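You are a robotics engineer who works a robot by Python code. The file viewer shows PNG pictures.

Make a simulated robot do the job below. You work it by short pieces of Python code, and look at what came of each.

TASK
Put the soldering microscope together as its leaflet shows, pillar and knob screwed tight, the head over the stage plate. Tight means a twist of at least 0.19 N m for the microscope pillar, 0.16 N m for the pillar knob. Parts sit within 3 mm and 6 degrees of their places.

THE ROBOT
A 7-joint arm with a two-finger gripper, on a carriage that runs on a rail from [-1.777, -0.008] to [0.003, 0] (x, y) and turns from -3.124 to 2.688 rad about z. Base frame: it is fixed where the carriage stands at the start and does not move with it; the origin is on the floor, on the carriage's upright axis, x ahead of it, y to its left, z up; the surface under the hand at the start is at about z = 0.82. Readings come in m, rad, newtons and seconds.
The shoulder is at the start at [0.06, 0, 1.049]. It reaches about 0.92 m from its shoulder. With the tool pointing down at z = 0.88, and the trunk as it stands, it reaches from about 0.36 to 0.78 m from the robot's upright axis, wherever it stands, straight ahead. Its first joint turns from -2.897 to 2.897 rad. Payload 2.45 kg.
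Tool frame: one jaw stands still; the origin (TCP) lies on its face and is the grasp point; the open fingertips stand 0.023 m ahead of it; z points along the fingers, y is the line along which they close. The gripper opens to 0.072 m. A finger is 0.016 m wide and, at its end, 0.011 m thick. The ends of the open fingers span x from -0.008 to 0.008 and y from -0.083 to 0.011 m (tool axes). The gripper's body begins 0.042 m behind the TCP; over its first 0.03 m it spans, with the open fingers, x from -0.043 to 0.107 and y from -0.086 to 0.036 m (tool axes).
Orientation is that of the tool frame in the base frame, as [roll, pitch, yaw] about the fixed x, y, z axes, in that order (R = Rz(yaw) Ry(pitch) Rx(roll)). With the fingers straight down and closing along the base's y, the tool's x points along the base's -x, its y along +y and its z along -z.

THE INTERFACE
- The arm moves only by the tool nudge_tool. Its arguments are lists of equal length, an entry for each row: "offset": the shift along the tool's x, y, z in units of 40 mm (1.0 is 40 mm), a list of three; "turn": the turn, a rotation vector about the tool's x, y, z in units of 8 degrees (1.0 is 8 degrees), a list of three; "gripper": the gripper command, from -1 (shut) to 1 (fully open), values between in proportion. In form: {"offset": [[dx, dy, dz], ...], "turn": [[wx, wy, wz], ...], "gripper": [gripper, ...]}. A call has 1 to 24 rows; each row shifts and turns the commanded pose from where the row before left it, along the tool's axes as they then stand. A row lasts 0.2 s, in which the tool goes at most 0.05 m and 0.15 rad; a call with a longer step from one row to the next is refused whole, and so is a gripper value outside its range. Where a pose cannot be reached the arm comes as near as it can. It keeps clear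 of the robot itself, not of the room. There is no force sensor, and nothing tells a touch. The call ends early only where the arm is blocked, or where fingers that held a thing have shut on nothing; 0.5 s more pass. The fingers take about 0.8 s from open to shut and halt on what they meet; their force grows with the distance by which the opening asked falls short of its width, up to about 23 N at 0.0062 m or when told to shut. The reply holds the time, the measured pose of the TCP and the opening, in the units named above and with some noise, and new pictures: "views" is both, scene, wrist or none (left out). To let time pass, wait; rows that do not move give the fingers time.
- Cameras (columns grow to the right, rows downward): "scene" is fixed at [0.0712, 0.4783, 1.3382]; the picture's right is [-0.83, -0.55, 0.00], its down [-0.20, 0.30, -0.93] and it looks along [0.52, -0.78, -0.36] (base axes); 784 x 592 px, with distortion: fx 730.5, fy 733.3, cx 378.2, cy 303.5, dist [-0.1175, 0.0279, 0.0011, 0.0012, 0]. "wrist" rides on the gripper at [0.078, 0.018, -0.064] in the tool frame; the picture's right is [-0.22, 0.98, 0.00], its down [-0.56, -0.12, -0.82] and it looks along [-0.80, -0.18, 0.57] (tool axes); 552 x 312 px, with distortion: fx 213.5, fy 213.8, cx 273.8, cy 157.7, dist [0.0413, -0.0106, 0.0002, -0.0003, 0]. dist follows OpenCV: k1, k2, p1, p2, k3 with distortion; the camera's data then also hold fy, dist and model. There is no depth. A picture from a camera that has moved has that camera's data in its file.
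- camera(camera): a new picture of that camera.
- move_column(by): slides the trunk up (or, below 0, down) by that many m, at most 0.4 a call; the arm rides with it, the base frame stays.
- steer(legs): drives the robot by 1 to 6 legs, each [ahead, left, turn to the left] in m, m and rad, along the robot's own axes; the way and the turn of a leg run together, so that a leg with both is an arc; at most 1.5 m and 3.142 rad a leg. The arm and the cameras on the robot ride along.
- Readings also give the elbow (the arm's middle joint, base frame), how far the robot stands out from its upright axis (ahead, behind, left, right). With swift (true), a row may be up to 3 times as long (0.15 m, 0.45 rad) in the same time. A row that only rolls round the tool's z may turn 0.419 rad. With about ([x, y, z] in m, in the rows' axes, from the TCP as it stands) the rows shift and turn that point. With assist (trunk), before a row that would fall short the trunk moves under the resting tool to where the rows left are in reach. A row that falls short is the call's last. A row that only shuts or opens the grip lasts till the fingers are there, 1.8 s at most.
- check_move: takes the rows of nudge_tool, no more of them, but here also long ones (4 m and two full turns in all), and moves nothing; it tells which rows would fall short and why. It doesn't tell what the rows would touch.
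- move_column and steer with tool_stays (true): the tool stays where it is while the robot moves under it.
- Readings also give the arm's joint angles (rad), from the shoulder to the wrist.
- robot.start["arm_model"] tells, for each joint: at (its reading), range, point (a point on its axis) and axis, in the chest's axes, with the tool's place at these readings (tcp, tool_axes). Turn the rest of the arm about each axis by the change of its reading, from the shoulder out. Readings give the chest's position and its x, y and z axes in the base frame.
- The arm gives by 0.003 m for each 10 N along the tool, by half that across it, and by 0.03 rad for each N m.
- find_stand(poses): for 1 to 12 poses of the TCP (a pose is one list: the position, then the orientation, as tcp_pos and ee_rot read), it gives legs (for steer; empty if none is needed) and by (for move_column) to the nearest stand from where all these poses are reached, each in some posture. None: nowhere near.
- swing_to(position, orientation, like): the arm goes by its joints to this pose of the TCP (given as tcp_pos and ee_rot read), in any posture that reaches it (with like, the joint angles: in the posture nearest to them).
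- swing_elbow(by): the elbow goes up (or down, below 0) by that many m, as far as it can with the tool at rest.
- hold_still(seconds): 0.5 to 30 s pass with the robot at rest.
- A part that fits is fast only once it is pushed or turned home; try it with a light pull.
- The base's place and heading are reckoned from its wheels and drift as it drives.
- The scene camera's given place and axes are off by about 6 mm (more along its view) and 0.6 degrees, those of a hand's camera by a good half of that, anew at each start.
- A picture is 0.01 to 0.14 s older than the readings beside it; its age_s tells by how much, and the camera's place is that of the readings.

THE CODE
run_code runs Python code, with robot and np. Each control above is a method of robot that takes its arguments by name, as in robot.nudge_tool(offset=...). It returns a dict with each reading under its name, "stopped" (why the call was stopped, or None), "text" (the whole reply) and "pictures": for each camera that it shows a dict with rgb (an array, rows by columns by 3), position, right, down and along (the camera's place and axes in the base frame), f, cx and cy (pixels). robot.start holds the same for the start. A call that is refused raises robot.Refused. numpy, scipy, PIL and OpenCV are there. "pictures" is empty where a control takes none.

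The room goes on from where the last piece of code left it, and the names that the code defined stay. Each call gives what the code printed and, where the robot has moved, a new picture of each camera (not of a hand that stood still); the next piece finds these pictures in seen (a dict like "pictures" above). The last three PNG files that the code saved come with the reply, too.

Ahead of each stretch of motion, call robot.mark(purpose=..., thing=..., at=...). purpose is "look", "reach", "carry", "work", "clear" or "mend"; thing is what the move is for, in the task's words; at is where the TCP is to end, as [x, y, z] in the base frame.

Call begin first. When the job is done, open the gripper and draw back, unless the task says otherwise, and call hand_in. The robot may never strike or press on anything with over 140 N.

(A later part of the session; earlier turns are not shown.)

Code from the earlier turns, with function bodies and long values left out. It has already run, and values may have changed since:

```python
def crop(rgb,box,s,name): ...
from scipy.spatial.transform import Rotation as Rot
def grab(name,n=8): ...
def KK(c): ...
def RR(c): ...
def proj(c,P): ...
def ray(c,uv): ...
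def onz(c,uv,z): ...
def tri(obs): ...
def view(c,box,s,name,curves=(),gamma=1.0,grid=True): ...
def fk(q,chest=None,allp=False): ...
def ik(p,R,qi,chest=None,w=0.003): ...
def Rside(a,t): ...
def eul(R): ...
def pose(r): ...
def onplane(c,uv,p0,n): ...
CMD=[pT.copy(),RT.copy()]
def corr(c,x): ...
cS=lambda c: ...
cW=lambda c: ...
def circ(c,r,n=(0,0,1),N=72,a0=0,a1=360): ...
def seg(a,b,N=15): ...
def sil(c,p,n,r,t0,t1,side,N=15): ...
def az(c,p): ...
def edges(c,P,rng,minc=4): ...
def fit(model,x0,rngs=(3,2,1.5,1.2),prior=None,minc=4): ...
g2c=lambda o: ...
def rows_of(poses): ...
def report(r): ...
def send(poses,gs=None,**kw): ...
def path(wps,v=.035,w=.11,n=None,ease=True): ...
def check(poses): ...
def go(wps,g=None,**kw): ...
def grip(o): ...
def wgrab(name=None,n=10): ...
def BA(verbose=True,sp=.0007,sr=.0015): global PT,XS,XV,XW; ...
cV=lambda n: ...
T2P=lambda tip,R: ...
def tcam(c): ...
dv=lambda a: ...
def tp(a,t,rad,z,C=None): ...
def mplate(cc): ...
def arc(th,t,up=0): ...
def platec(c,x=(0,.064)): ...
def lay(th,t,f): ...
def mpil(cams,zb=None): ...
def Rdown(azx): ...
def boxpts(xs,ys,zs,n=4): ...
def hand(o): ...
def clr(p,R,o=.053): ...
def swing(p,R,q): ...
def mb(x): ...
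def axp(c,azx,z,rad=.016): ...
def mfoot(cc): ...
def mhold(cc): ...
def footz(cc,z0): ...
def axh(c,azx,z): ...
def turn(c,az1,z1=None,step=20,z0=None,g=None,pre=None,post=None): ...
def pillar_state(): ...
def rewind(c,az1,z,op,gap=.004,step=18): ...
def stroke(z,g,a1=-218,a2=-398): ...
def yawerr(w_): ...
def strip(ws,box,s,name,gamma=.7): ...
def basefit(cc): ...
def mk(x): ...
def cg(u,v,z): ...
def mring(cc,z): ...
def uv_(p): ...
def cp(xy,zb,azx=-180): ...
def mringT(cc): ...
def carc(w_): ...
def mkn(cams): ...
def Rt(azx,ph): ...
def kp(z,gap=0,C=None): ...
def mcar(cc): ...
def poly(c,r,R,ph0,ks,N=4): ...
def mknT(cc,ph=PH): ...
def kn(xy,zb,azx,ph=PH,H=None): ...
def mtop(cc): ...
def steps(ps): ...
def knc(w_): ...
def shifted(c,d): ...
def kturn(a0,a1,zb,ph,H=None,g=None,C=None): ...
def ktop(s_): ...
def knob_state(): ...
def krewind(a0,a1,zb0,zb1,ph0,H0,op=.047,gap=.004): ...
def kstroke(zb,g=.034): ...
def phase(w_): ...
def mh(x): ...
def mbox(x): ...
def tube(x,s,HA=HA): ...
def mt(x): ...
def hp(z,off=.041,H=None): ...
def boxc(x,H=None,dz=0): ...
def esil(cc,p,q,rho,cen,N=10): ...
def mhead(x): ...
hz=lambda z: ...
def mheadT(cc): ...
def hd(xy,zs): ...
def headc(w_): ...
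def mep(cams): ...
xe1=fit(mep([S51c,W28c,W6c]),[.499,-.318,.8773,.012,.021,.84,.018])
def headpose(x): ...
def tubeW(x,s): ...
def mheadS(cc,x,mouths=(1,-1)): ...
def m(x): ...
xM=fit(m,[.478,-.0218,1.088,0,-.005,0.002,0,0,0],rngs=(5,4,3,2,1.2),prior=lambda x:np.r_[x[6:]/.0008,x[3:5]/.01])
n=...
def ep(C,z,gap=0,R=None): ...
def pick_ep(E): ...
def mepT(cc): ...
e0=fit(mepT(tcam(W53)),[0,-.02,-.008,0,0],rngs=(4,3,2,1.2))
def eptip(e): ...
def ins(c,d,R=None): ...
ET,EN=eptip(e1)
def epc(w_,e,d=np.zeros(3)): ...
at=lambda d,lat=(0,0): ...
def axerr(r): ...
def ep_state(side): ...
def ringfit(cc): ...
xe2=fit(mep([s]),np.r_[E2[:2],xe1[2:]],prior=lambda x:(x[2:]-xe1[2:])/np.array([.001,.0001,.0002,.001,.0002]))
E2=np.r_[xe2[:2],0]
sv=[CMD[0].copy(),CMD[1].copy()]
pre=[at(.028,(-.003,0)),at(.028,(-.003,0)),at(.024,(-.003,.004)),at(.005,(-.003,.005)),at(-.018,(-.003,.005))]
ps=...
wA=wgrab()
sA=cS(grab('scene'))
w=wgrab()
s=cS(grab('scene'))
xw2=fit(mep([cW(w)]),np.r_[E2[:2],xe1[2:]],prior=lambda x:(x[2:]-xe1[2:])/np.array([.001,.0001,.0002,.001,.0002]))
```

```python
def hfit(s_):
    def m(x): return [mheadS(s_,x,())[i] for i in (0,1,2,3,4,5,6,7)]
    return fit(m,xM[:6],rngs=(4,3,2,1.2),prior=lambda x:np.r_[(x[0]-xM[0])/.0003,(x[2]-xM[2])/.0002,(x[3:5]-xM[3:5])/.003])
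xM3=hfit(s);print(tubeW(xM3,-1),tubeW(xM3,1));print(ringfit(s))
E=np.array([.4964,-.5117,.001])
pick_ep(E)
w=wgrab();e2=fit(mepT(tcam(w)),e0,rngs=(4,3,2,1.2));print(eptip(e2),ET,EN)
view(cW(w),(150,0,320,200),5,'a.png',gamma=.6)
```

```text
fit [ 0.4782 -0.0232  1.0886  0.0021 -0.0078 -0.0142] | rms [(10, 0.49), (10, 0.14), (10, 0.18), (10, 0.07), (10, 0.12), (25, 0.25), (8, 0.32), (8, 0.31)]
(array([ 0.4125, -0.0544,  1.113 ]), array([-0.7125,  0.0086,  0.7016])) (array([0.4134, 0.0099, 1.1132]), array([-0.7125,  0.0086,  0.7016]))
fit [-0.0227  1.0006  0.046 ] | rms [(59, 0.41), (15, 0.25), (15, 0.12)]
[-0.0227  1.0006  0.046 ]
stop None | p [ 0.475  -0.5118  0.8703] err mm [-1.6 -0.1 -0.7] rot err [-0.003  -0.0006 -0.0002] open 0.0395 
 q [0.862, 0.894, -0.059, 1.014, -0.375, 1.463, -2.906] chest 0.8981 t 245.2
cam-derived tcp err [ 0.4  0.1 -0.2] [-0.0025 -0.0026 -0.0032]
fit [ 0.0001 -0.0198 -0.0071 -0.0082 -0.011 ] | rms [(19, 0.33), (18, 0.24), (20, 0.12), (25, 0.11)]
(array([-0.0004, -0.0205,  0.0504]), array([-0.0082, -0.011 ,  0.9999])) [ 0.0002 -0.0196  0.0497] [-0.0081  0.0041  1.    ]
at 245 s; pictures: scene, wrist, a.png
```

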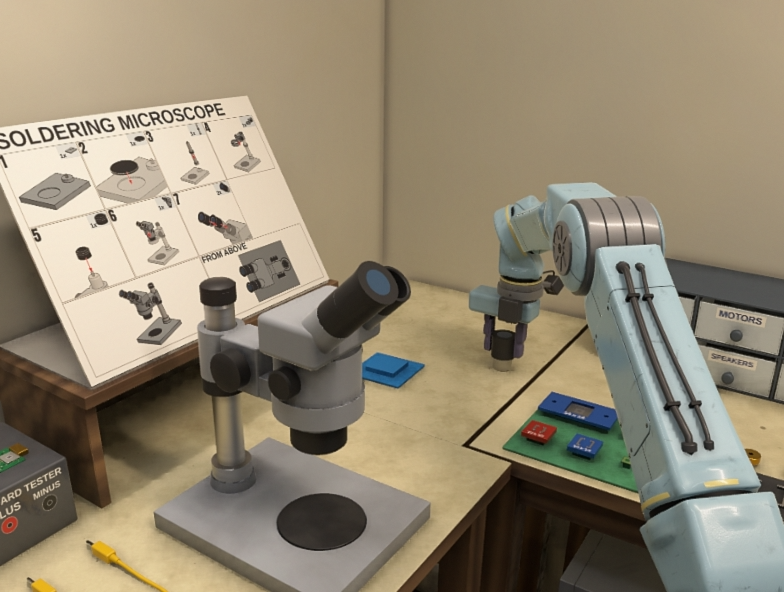

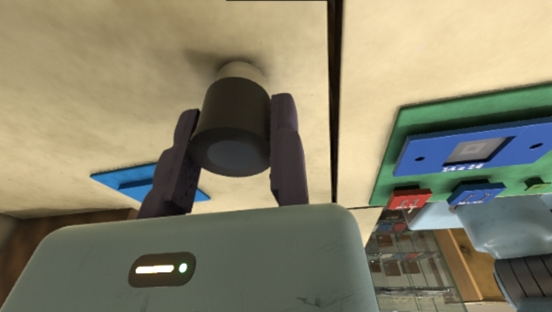

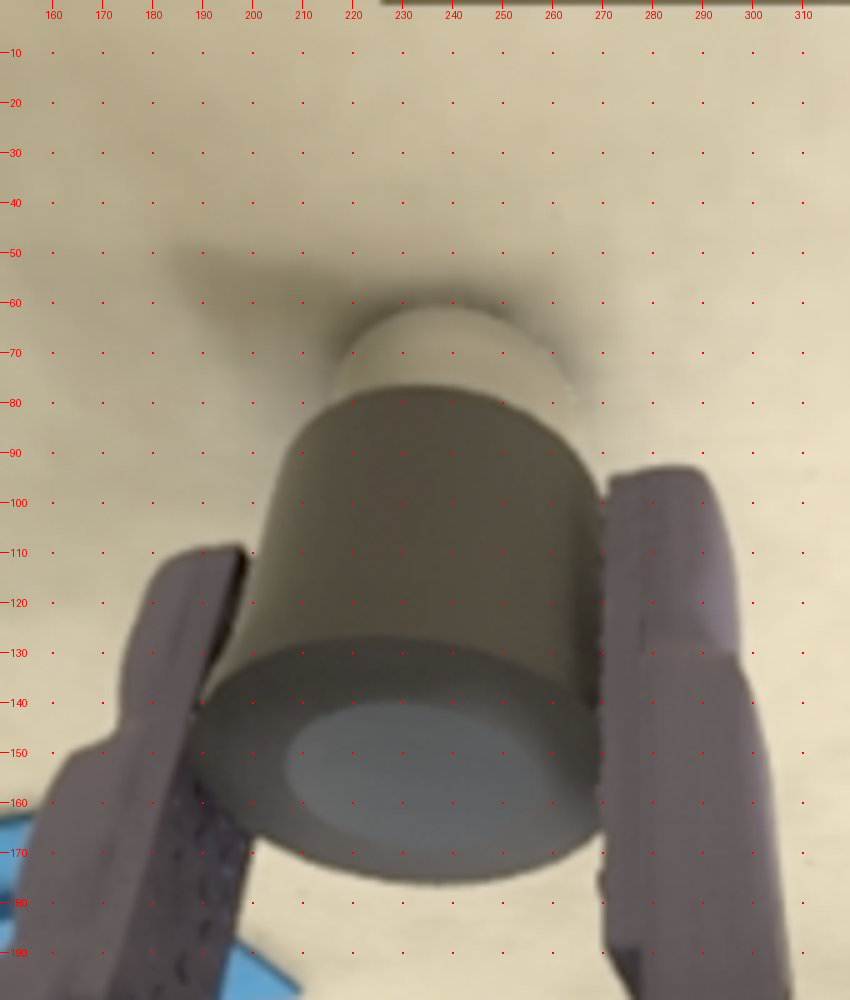

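```python
ET,EN=eptip(e2);Ri=Rside(-.5,44.6)
c=tubeW(xM3,-1)[0]
robot.mark(purpose='carry',thing='eyepiece',at=ins(c,-.0205)[0].tolist())
wps=[([.473,-.508,.92],Rside(0,88)),([.42,-.38,1.05],Rside(0,72)),(ins(c+[0,-.11,0],.035)[0],Rside(0,50)),ins(c+[0,-.008,0],.025),ins(c,.007)]
ps=path(wps,v=.032);print(len(ps));print(np.array([p for p,R in ps]))
r=go(wps,v=.032)
w=wgrab();s=cS(grab('scene'));e2=fit(mepT(tcam(w)),e0,rngs=(4,3,2,1.2));ET,EN=eptip(e2);print(ET,EN)
print('tip-mouth',w['tR'].T@(w['tp']-c)+ET)
n=tubeW(xM3,-1)[1]
view(cW(w),(150,0,320,200),6,'a.png',epc(w,e2)+[circ(c,.0187,n),circ(c,.0155,n)],gamma=.5)
view(s,(330,220,460,340),8,'b.png',epc(w,e2)+[circ(c,.0187,n)],gamma=.6)
```

```text
21
[[ 0.4759 -0.5112  0.8875]
 [ 0.4733 -0.5083  0.9179]
 [ 0.4687 -0.5004  0.9435]
 [ 0.4614 -0.4841  0.9675]
 [ 0.4523 -0.4619  0.9898]
 [ 0.4421 -0.4361  1.0105]
 [ 0.4316 -0.4093  1.0297]
 [ 0.4215 -0.3838  1.0473]
 [ 0.4113 -0.3602  1.0643]
 [ 0.3991 -0.3357  1.0822]
 [ 0.3858 -0.3105  1.1001]
 [ 0.3724 -0.2844  1.1171]
 [ 0.3599 -0.2577  1.1323]
 [ 0.3493 -0.2304  1.1448]
 [ 0.3415 -0.2024  1.1537]
 [ 0.3376 -0.1739  1.1581]
 [ 0.3375 -0.143   1.1582]
 [ 0.3389 -0.1073  1.1568]
 [ 0.3418 -0.0757  1.154 ]
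 [ 0.3475 -0.0588  1.1484]
 [ 0.3572 -0.0543  1.1388]]
would fall short: row 19, 20 (row 19: joint 3 at its end (1 is at the shoulder); short by 0.022 m and 0.017 rad; another posture of the arm reaches the last pose; with assist the robot looks for a place from which the rows are in reach)
Traceback (most recent call last):
  File "code90", line 6, in <module>
    r=go(wps,v=.032)
  File "code14", line 34, in go
    if t!='every row is in reach': print(t);raise Exception('unreachable')
                                            ^^^^^^^^^^^^^^^^^^^^^^^^^^^^^^
Exception: unreachable
at 245 s; pictures: scene, wrist
```

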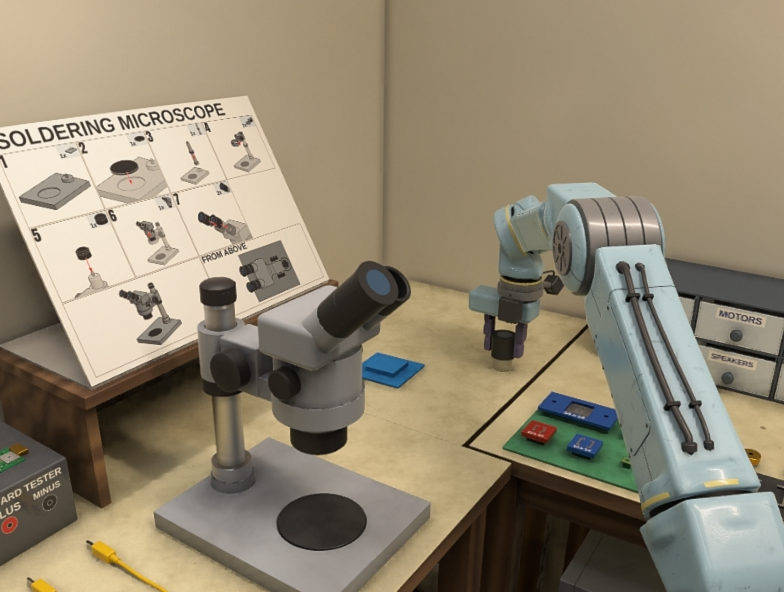

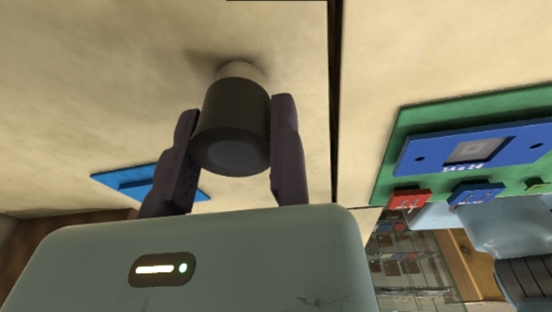

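```python
print([ (j['range']) for j in robot.start['arm_model']['joints']] if 'joints' in robot.start['arm_model'] else robot.start['arm_model'])
cands={
'A':[([.473,-.508,.92],Rside(0,88)),([.44,-.36,1.02],Rside(0,72)),([.40,-.25,1.08],Rside(0,60)),(ins(c+[0,-.09,0],.03)[0],Rside(0,47)),ins(c+[0,-.008,0],.022),ins(c,.007)],
'B':[([.473,-.508,.92],Rside(0,88)),([.44,-.43,1.03],Rside(0,82)),([.35,-.2,1.15],Rside(0,58)),ins(c+[0,-.008,0],.025),ins(c,.007)],
'C':[([.473,-.508,.92],Rside(0,86)),([.43,-.38,1.04],Rside(0,60)),(ins(c+[0,-.11,0],.025)[0],Rside(0,44)),ins(c+[0,-.008,0],.02),ins(c,.007)],
'D':[([.473,-.508,.92],Rside(-2,87)),([.43,-.38,1.04],Rside(-15,68)),(ins(c+[0,-.11,0],.025)[0],Rside(-10,48)),ins(c+[0,-.008,0],.02),ins(c,.007)],
}
for k,wp in cands.items():
    ps=path(wp,v=.033);print(k,len(ps),check(ps[:22]+[ins(c,-.005),ins(c,-.026)]))
```

```text
{'at': [1.3748, 0.28344, -0.04276, 1.71514, -0.36704, 1.34931, -1.80153], 'range': [[-2.86234, 2.86234], [-1.46608, 2.05949], [-2.56563, 2.56563], [0.03491, 2.56563], [-2.86234, 2.86234], [-2.86234, 2.86234], [-3.00197, 3.00197]], 'point': [[0.06, 0.0, -0.1684], [0.06, 0.0, 0.0], [0.0666, -0.0334, 0.1169], [0.0877, -0.1476, 0.379], [0.1046, -0.2566, 0.3708], [0.1345, -0.4549, 0.2795], [0.1345, -0.4549, 0.2095]], 'axis': [[0.0, 0.0, -1.0], [0.9808, 0.1948, 0.0], [0.0545, -0.2742, 0.9601], [0.9879, 0.1544, -0.0119], [0.1357, -0.8998, -0.4146], [0.8431, -0.1985, -0.4998], [0.0004, -0.0002, -1.0]], 'slides': [False, False, False, False, False, False, False], 'tcp': [0.1346, -0.4549, 0.0979], 'tool_axes': [[-1.0, 0.0004, -0.0004], [0.0004, 1.0, -0.0002], [0.0004, -0.0002, -1.0]]}
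A 20 every row is in reach
B 20 would fall short: row 18, 19 (row 18: joint 3 at its end (1 is at the shoulder); short by 0.009 m and 0.017 rad; another posture of the arm reaches the last pose; with assist the robot looks for a place from which the rows are in reach)
C 20 would fall short: row 18, 19 (row 18: joint 3 at its end (1 is at the shoulder); short by 0.009 m and 0.0 rad; another posture of the arm reaches the last pose; with assist the robot looks for a place from which the rows are in reach)
D 20 every row is in reach
at 245 s; pictures: scene, wrist
```

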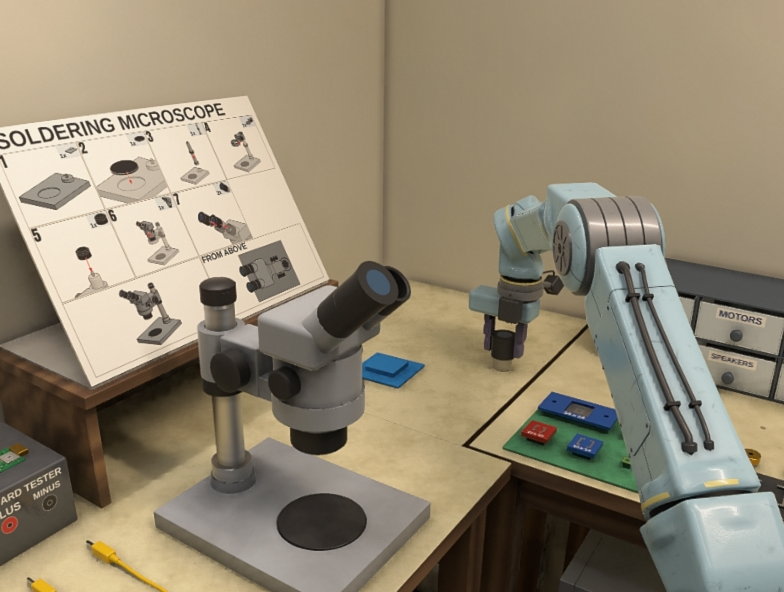

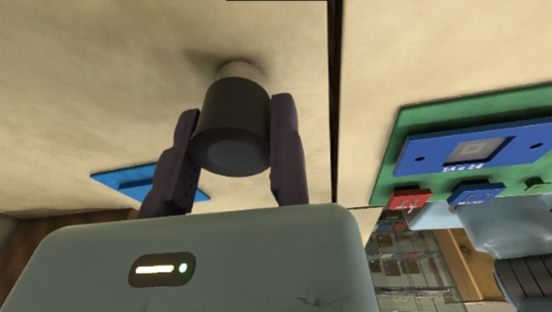

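```python
cands['E']=[([.473,-.508,.92],Rside(0,88)),([.455,-.37,1.0],Rside(-5,76)),([.41,-.24,1.08],Rside(-8,62)),(ins(c+[0,-.08,0],.028)[0],Rside(-5,48)),ins(c+[0,-.008,0],.02),ins(c,.007)]
for k in 'ADE':
    for v in (.031,.033,.036):
        ps=path(cands[k],v=v);print(k,v,len(ps),check(ps[:22]+[ins(c,.04),ins(c+[0,.12,0],.06)]))
```

```text
A 0.031 21 would fall short: row 23 (row 23: the arm would meet the robot's body; short by 0.077 m and 0.0 rad; another posture of the arm reaches the last pose; with assist the robot looks for a place from which the rows are in reach)
A 0.033 20 would fall short: row 22 (row 22: the arm would meet the robot's body; short by 0.08 m and 0.0 rad; another posture of the arm reaches the last pose; with assist the robot looks for a place from which the rows are in reach)
A 0.036 18 would fall short: row 20 (row 20: the arm would meet the robot's body; short by 0.078 m and 0.0 rad; another posture of the arm reaches the last pose; with assist the robot looks for a place from which the rows are in reach)
D 0.031 21 would fall short: row 23 (row 23: the arm would meet the robot's body; short by 0.079 m and 0.0 rad; another posture of the arm reaches the last pose; with assist the robot looks for a place from which the rows are in reach)
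D 0.033 20 would fall short: row 22 (row 22: the arm would meet the robot's body; short by 0.077 m and 0.0 rad; another posture of the arm reaches the last pose; with assist the robot looks for a place from which the rows are in reach)
D 0.036 18 would fall short: row 20 (row 20: the arm would meet the robot's body; short by 0.077 m and 0.0 rad; another posture of the arm reaches the last pose; with assist the robot looks for a place from which the rows are in reach)
E 0.031 21 would fall short: row 23 (row 23: the arm would meet the robot's body; short by 0.077 m and 0.0 rad; another posture of the arm reaches the last pose; with assist the robot looks for a place from which the rows are in reach)
E 0.033 20 would fall short: row 22 (row 22: the arm would meet the robot's body; short by 0.079 m and 0.0 rad; another posture of the arm reaches the last pose; with assist the robot looks for a place from which the rows are in reach)
E 0.036 18 would fall short: row 20 (row 20: the arm would meet the robot's body; short by 0.078 m and 0.0 rad; another posture of the arm reaches the last pose; with assist the robot looks for a place from which the rows are in reach)
at 245 s; pictures: scene, wrist
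```

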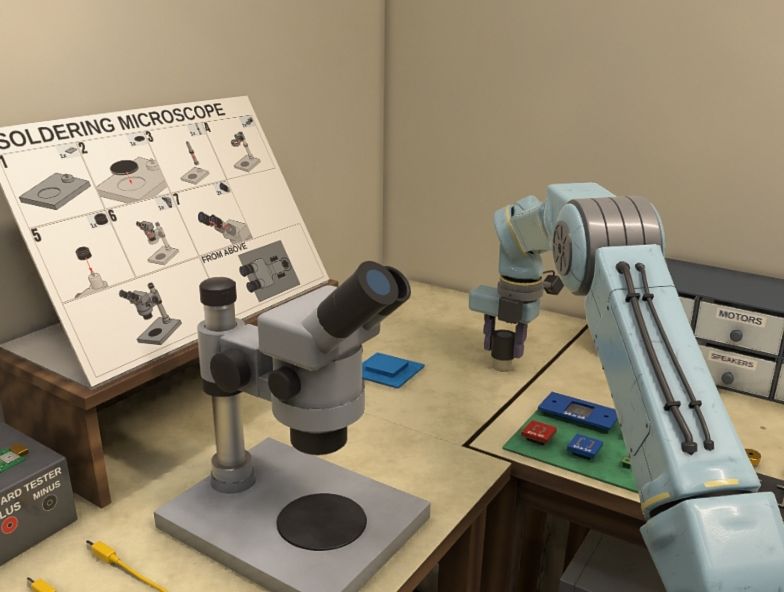

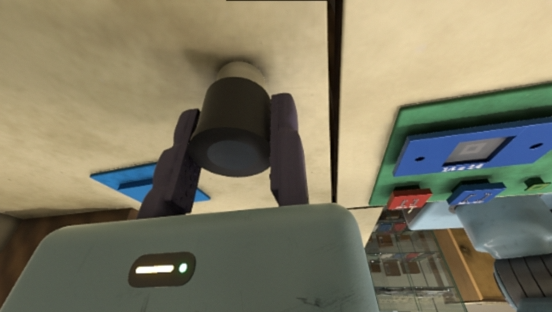

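```python
robot.mark(purpose='carry',thing='eyepiece',at=ins(c,-.0205)[0].tolist())
r=go(cands['A'],v=.031)
w=wgrab();s=cS(grab('scene'));e2=fit(mepT(tcam(w)),e0,rngs=(4,3,2,1.2));ET,EN=eptip(e2);print(ET,EN)
print('tip-mouth',w['tR'].T@(w['tp']-c)+ET)
n=tubeW(xM3,-1)[1]
view(cW(w),(150,0,320,200),6,'a.png',epc(w,e2)+[circ(c,.0187,n),circ(c,.0155,n)],gamma=.5)
view(s,(330,220,460,340),8,'b.png',epc(w,e2)+[circ(c,.0187,n)],gamma=.6)
```

```text
stop None | p [ 0.3562 -0.0532  1.1382] err mm [-1.   1.1 -0.6] rot err [ 0.002   0.0048 -0.0005] open 0.0395 
 q [0.597, -0.48, 0.161, 2.197, 0.325, 0.869, -2.494] chest 0.8997 t 249.9
cam-derived tcp err [ 0.7  2.2 -1.4] [ 0.002   0.0033 -0.0013]
fit [ 0.0001 -0.0201 -0.0072 -0.0092 -0.001 ] | rms [(25, 0.49), (11, 0.55), (19, 0.14), (25, 0.13)]
[-0.0004 -0.0201  0.0503] [-0.0092 -0.001   1.    ]
tip-mouth [-0.0017  0.0014 -0.0064]
at 250 s; pictures: scene, wrist, a.png, b.png
```

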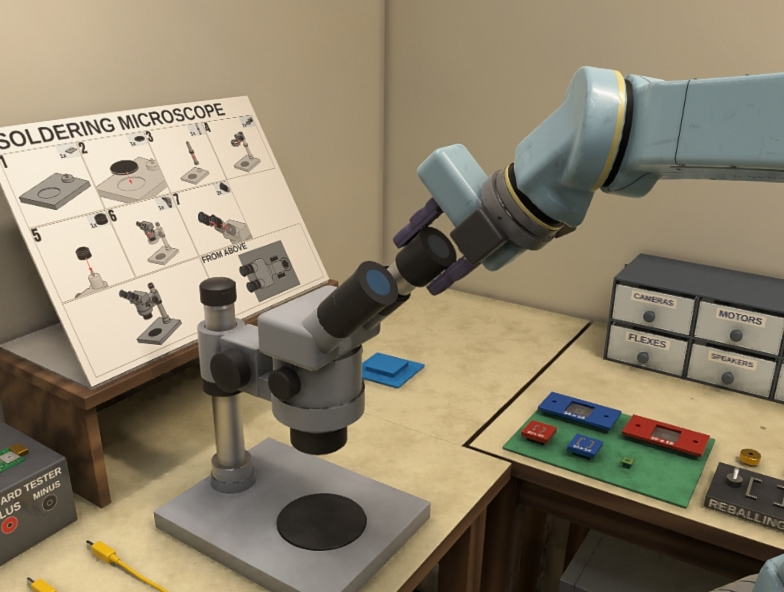

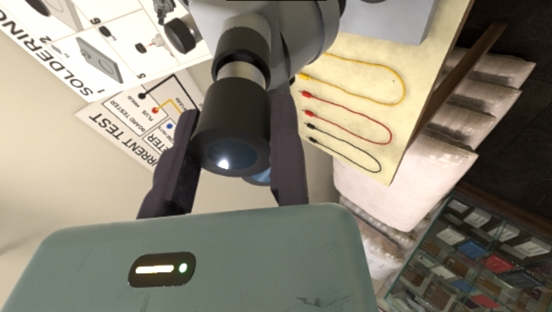

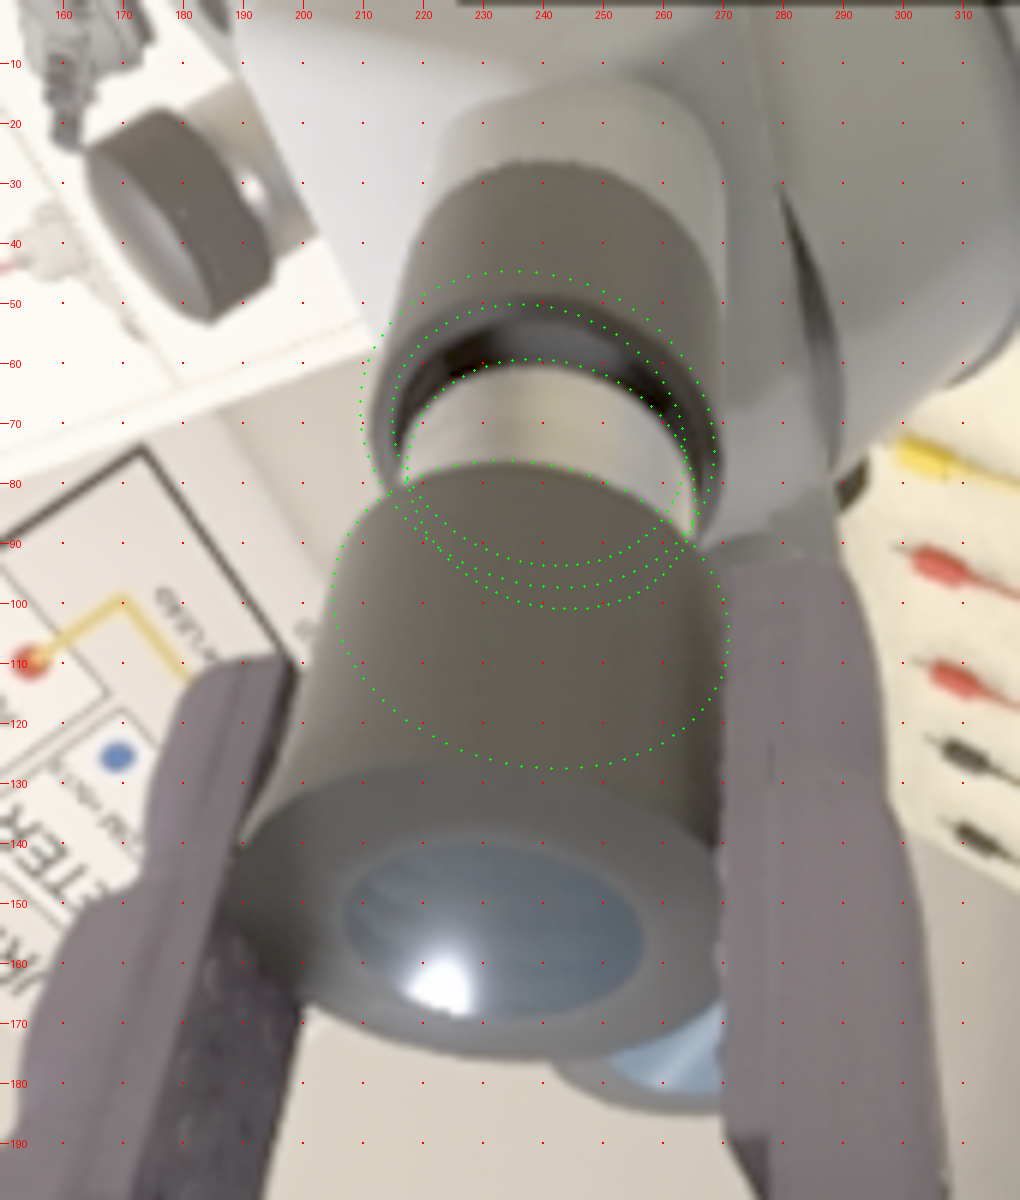

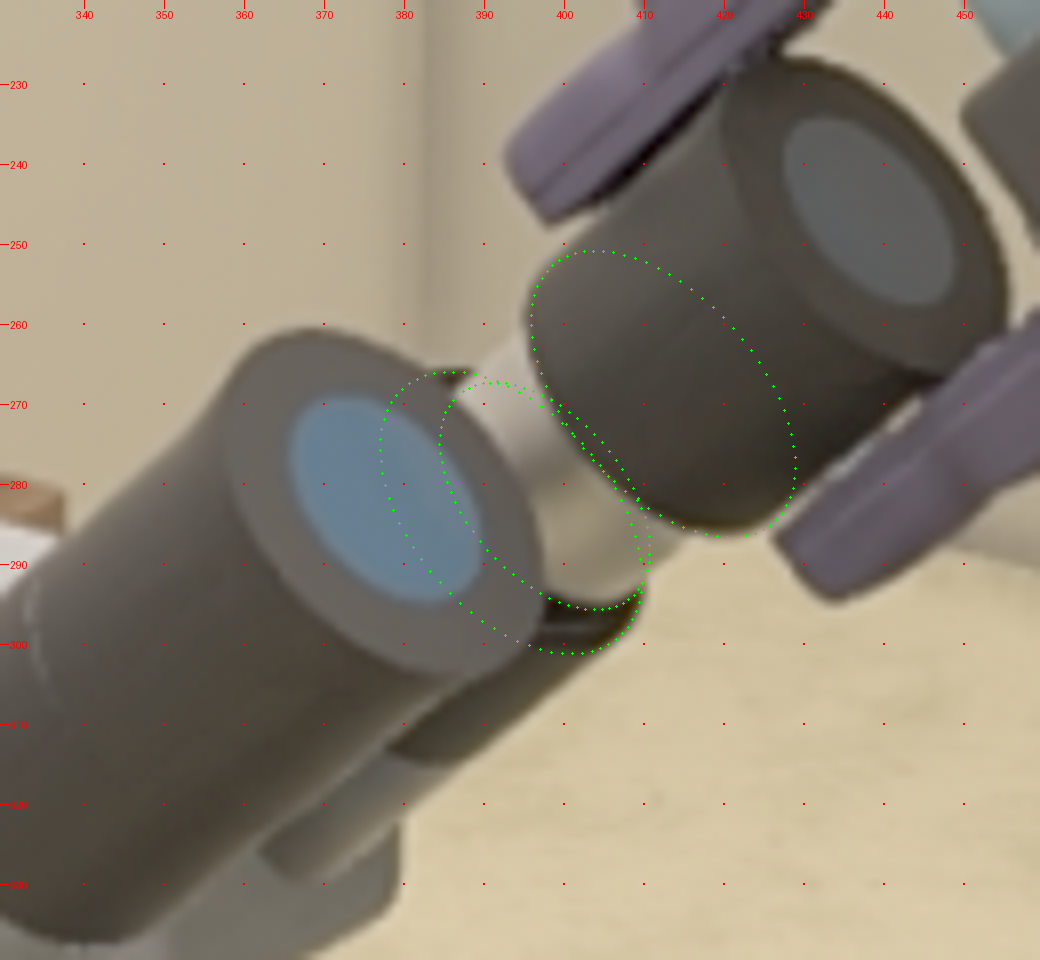

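```python
tA=tcam(wA)
eA=fit(mepT(tA),np.array([0,-.0245,.038,0,0]),rngs=(6,4,3,2,1.2),prior=lambda x:x[3:]/.01)
nA=np.r_[eA[3:],1];nA/=np.linalg.norm(nA)
mA=lambda x:[(tA,circ(eA[:3]+(.036+x[0])*nA,x[1],nA,N=30,a0=-55,a1=85))]
sl=fit(mA,[.022,.0185],rngs=(6,4,2,1.2))
tw=tcam(w)
def mT(x):
    n=np.array([x[3],x[4],1.]);n/=np.linalg.norm(n);m=np.array(x[:3])
    return [(tw,circ(m,sl[1],n,N=30,a0=-50,a1=70)),(tw,circ(m+sl[0]*n,sl[1],n,N=30,a0=-55,a1=85)),(tw,sil(tw,m,n,sl[1],.002,sl[0]-.002,1)),(tw,sil(tw,m,n,sl[1],.002,sl[0]-.002,-1))]
n0=-(w['tR'].T@n);print(n0)
xt=fit(mT,[-.001,-.020,.0565,n0[0],n0[1]],rngs=(4,3,2,1.2),prior=lambda x:(x[3:]-n0[:2])/.004)
print('tip-mouth',ET-xt[:3])
mB=lambda x:[(tw,circ(ET+x[0]*EN,x[1],EN,N=30,a0=-55,a1=80))]
print(fit(mB,[0,.015]))
mI=lambda x:[(tw,circ(xt[:3],x[0],np.r_[xt[3:],1],N=30,a0=-55,a1=80))]
print(fit(mI,[.0155]))
view(tw,(190,10,290,110),10,'a.png',[P for c_,P in mT(xt)],gamma=.5)
view(tA,(180,0,290,130),8,'b.png',[P for c_,P in mA(sl)+mepT(tA)(eA)],gamma=.5)
```

```text
fit [ 0.0024 -0.0231  0.0365  0.0099 -0.0049] | rms [(30, 0.5), (18, 0.28), (20, 0.16), (9, 0.42)]
fit [0.0243 0.0186] | rms [(30, 0.15)]
[ 0.0028 -0.0041  1.    ]
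fit [-0.0002 -0.0211  0.0563  0.0248 -0.0027] | rms [(28, 0.3), (30, 0.29), (12, 0.51), (15, 0.16)]
tip-mouth [-0.0002  0.0009 -0.006 ]
fit [-0.0021  0.0154] | rms [(30, 0.18)]
[-0.0021  0.0154]
fit [0.0158] | rms [(29, 0.41)]
[0.0158]
at 250 s; pictures: a.png, b.png
```

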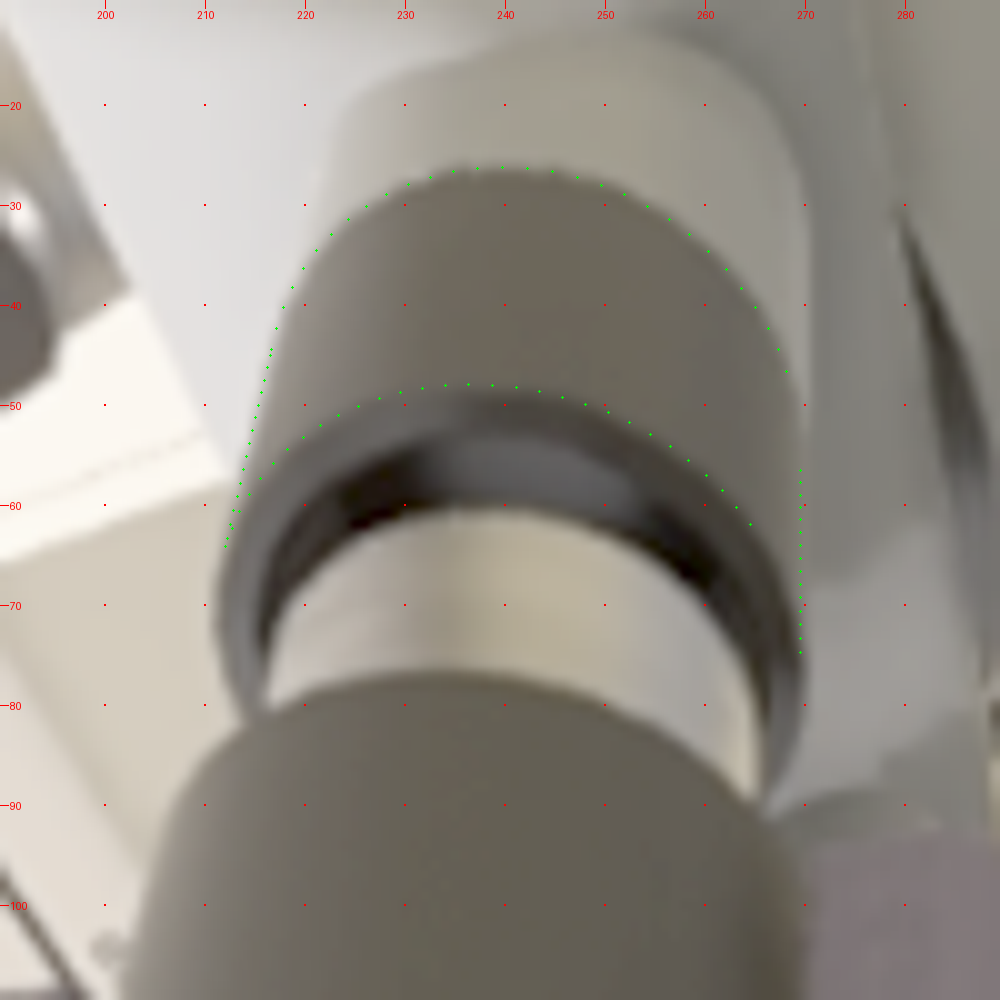

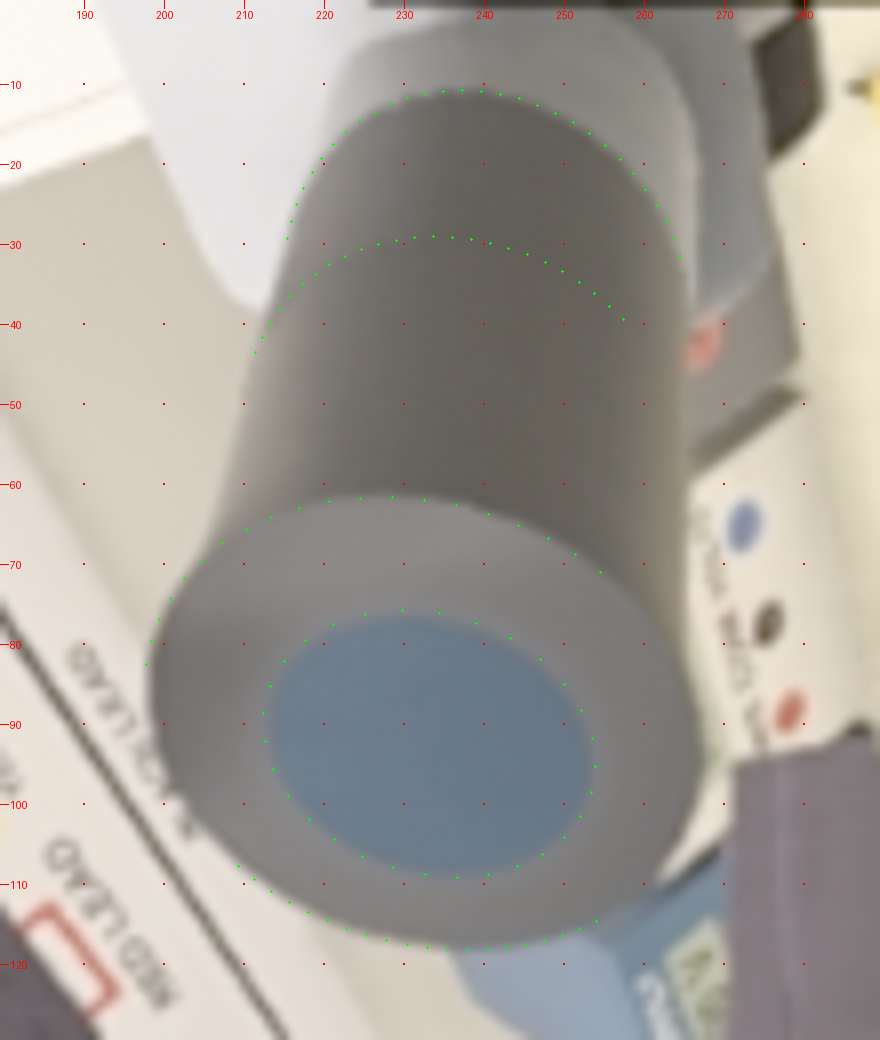

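```python
def joint(w_,s_,c_,n_,e_):
    tw_=tcam(w_);t_,en=eptip(e_)
    def m(x):
        p=w_['tp']+x[:3];R=Rot.from_rotvec(x[3:6]).as_matrix()@w_['tR']
        mm=R.T@(c_-p);nn=-R.T@n_
        top=p+R@e_[:3];ax=R@en
        return [(tw_,circ(mm,.0186,nn,N=20,a0=-10,a1=70)),(tw_,circ(mm+sl[0]*nn,.0186,nn,N=30,a0=-55,a1=85)),
                (s_,circ(top,.012,ax,N=30)),(s_,circ(top,.0201,ax,N=20,a0=20,a1=120)),(s_,circ(top+.036*ax,.0187,ax,N=25,a0=200,a1=360))]
    x=fit(m,np.zeros(6),rngs=(5,3,2,1.2),prior=lambda x:np.r_[x[:3]/.004,x[3:]/.004])
    p=w_['tp']+x[:3];R=Rot.from_rotvec(x[3:6]).as_matrix()@w_['tR']
    print('tip-mouth',R.T@(p-c_)+t_,'axis',-R.T@n_)
    return m(x)
cs=joint(w,s,c,n,e2)
view(tw,(190,10,290,110),8,'a.png',[P for c_,P in cs[:2]],gamma=.5)
view(s,(330,220,460,340),8,'b.png',[P for c_,P in cs[2:]],gamma=.6)
```

```text
fit [ 0.0015 -0.0014 -0.0006  0.0063 -0.0013  0.0059] | rms [(20, 0.54), (30, 0.31), (30, 0.2), (20, 0.32), (25, 0.27)]
tip-mouth [-0.0007  0.0006 -0.005 ] axis [ 0.0115 -0.0029  0.9999]
at 250 s; pictures: a.png, b.png
```

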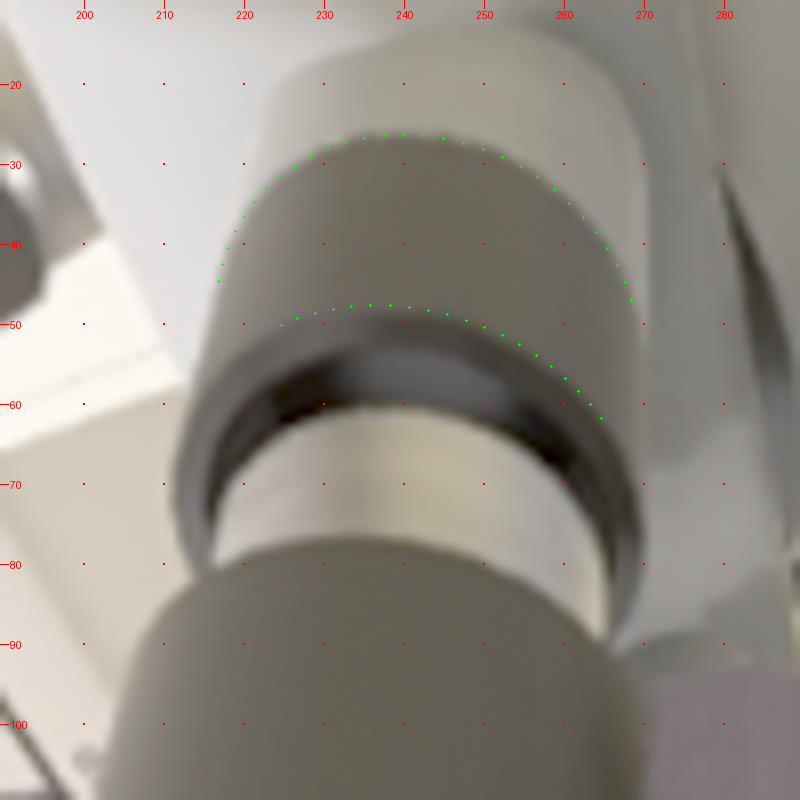

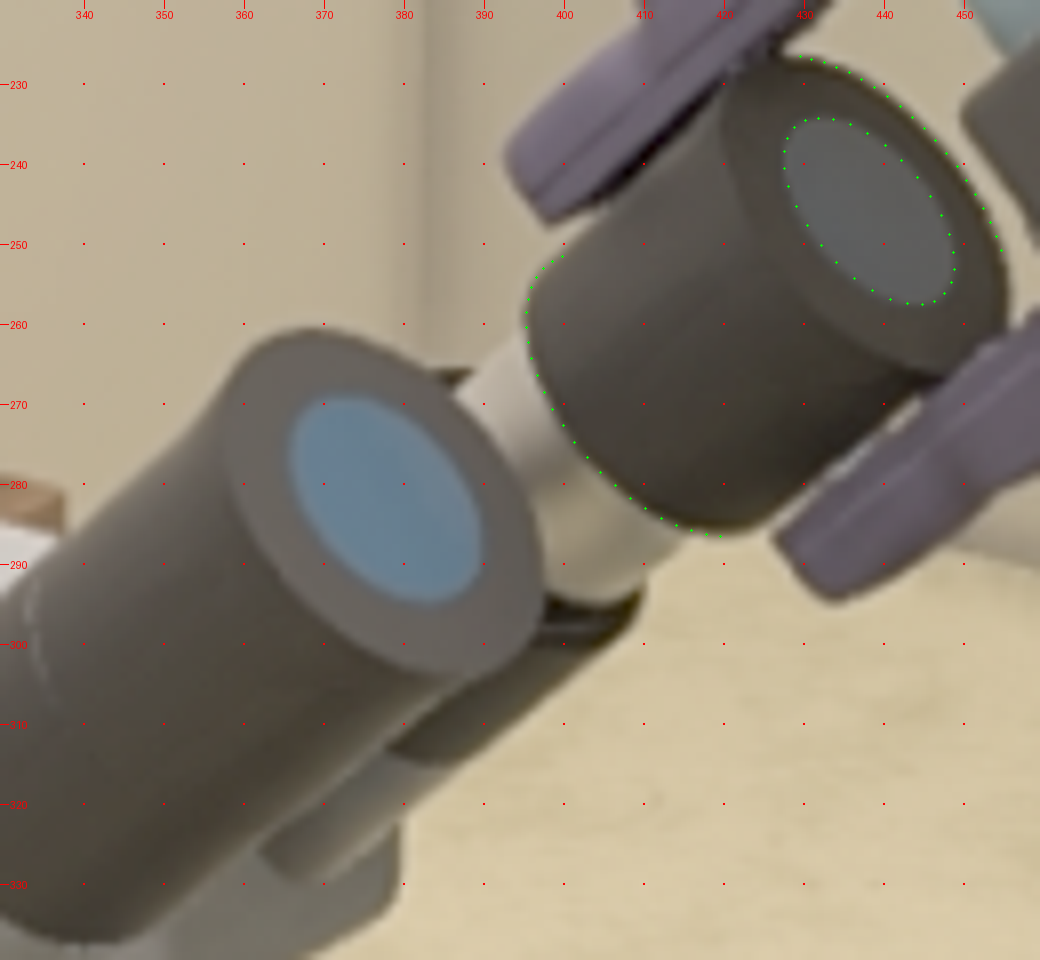

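```python
pI=CMD[0]+Ri@[.0005,-.0007,0]
robot.mark(purpose='carry',thing='eyepiece',at=at(.027)[0].tolist())
r=send([at(.003),at(.0065),at(.010),at(.014)])
print(axerr(r), Ri.T@(pose(r)[0]-pI))
w,s,x=ep_state(-1);print(ringfit(s))
```

```text
stop None | p [ 0.3676 -0.0543  1.1292] err mm [-0.1  0.6 -0.2] rot err [ 0.0021  0.0068 -0.0015] open 0.0395 
 q [0.592, -0.452, 0.175, 2.208, 0.347, 0.82, -2.485] chest 0.8997 t 251.1
9.487937835550444e-05 [-0.0006  0.0002  0.0141]
cam-derived tcp err [ 0.9  1.  -0.3] [ 0.0011  0.0039 -0.0016]
fit [ 0.0031 -0.0188 -0.0094  0.0151  0.0197] | rms [(24, 0.44), (6, 0.65), (19, 0.17), (18, 0.5)]
fit [ 0.4782 -0.0236  1.0886  0.0023 -0.0074 -0.0176] | rms [(10, 0.49), (10, 0.22), (10, 0.25), (10, 0.22), (10, 0.23), (25, 0.27), (7, 0.21), (8, 0.14)]
tip-mouth [0.0039 0.0022 0.0053]
fit [-0.0228  1.0008  0.046 ] | rms [(56, 0.43), (15, 0.21), (15, 0.12)]
[-0.0228  1.0008  0.046 ]
at 251 s; pictures: scene, wrist, a.png, b.png
```

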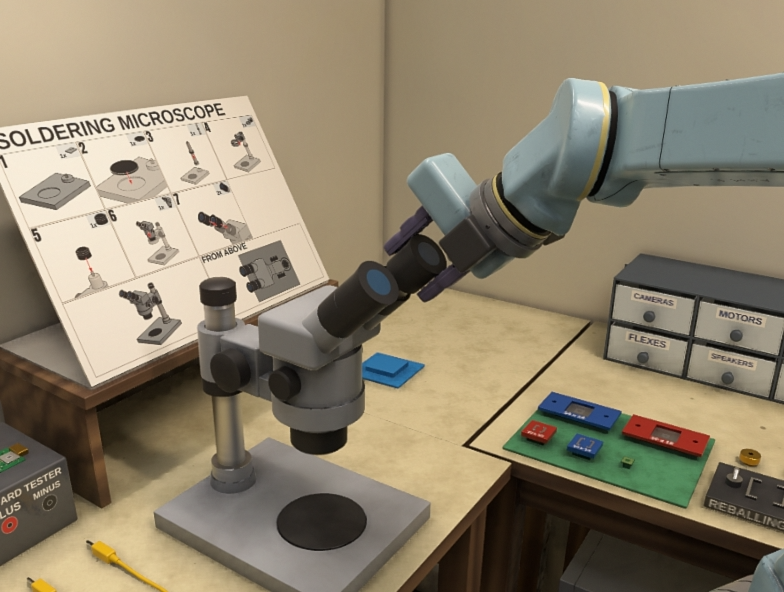

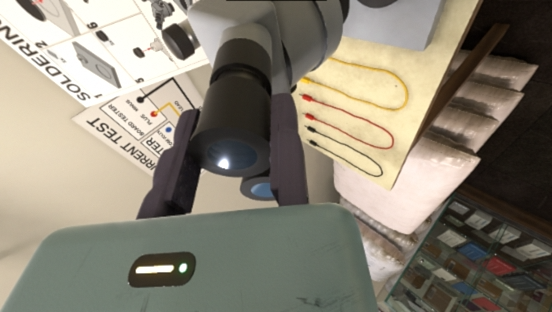

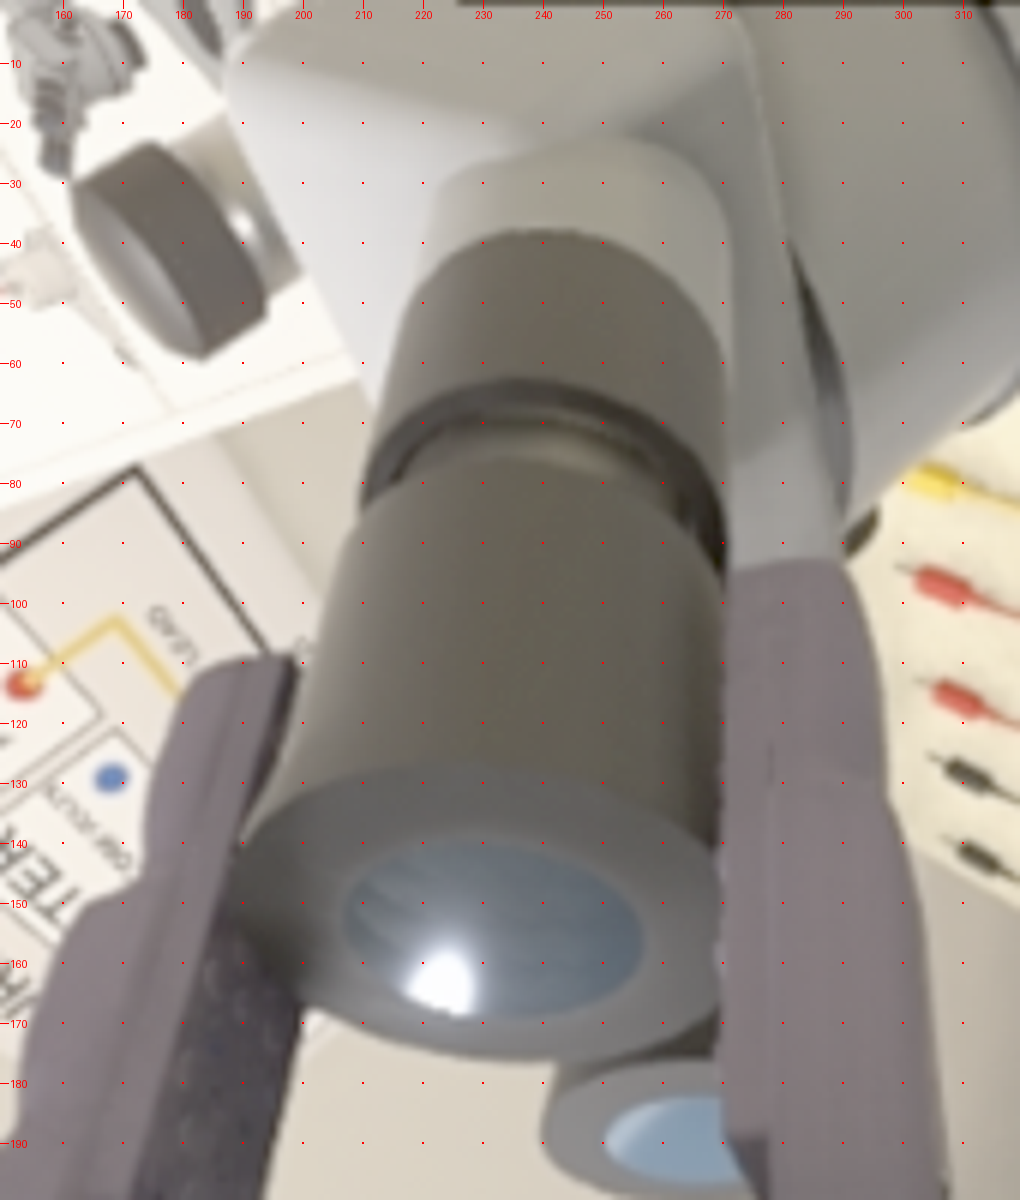

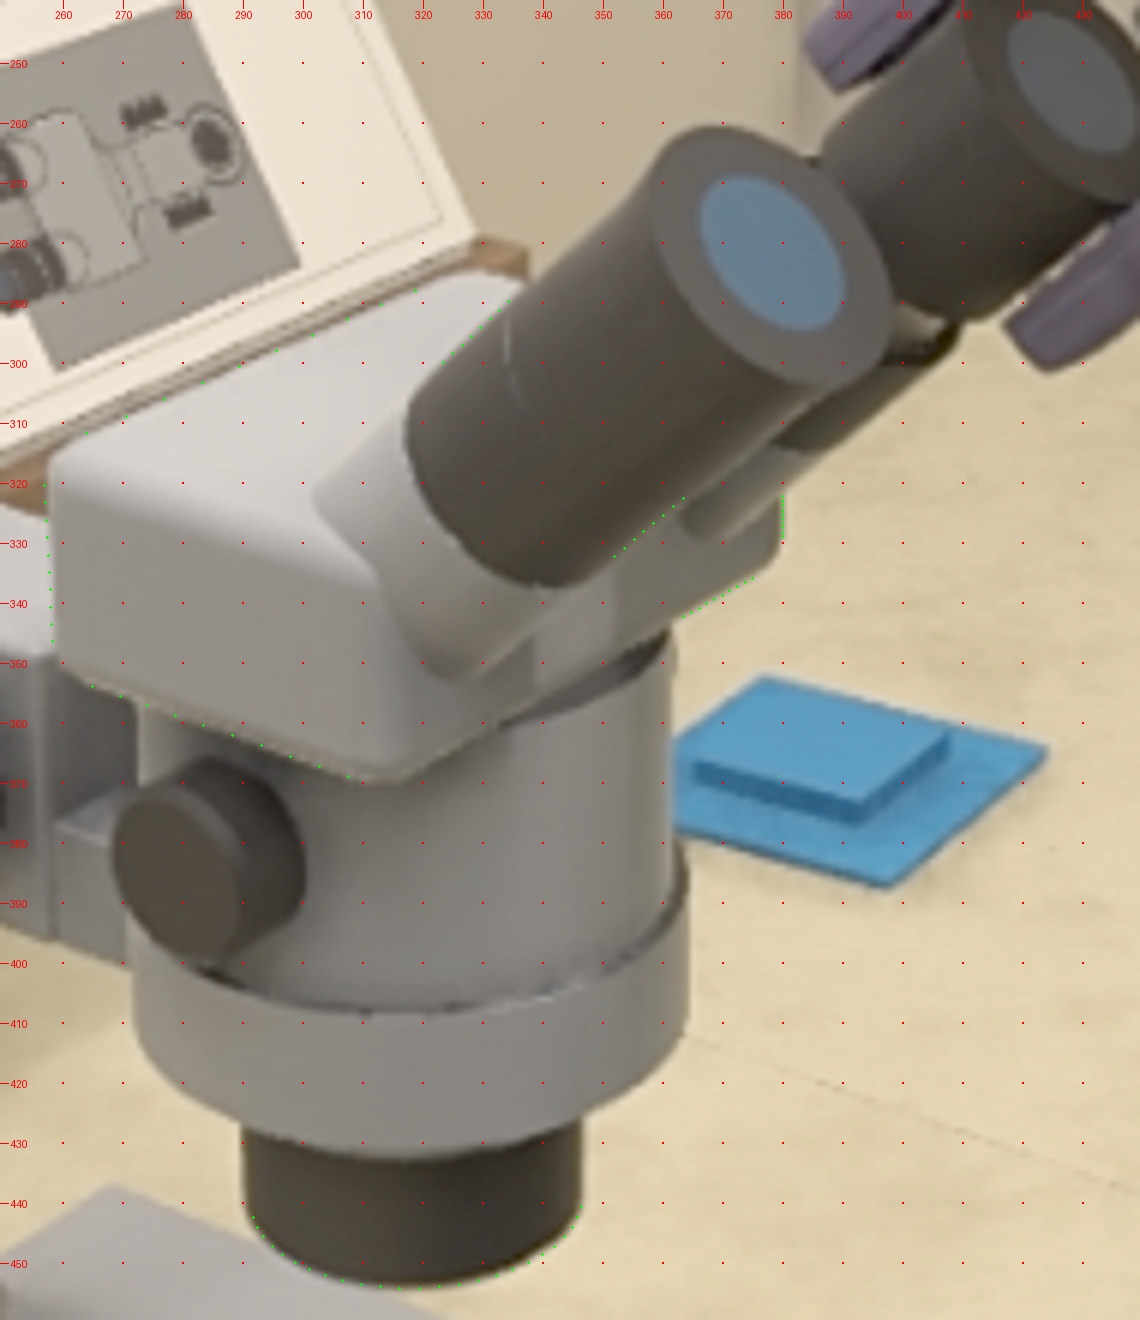

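```python
robot.mark(purpose='work',thing='eyepiece',at=at(.028,(-.0015,0))[0].tolist())
r=send([at(.020),at(.025,(-.0003,0)),at(.028,(-.001,0)),at(.031,(-.0015,0))])
print(axerr(r), Ri.T@(pose(r)[0]-pI))
w,s,x=ep_state(-1);print(ringfit(s))
```

```text
stop None | p [ 0.3763 -0.0536  1.1194] err mm [-3.5 -0.1  1.9] rot err [ 0.001   0.0018 -0.0025] open 0.0395 
 q [0.585, -0.428, 0.19, 2.222, 0.375, 0.763, -2.473] chest 0.8989 t 252.2
-0.003833979438965982 [-0.0014  0.0011  0.0272]
cam-derived tcp err [-3.1  0.4  2.3] [ 0.0007  0.0003 -0.0029]
fit [ 0.0014 -0.0197 -0.0079 -0.014   0.0112] | rms [(25, 0.3), (7, 0.33), (20, 0.27), (22, 0.35)]
fit [ 0.4783 -0.0233  1.0886  0.0016 -0.0073 -0.0132] | rms [(10, 0.52), (10, 0.19), (10, 0.18), (10, 0.09), (10, 0.17), (25, 0.27), (7, 0.27), (8, 0.15)]
tip-mouth [-0.0002  0.0017  0.0193]
fit [-0.0227  1.0007  0.046 ] | rms [(58, 0.44), (15, 0.18), (15, 0.12)]
[-0.0227  1.0007  0.046 ]
at 252 s; pictures: scene, wrist, a.png, b.png
```

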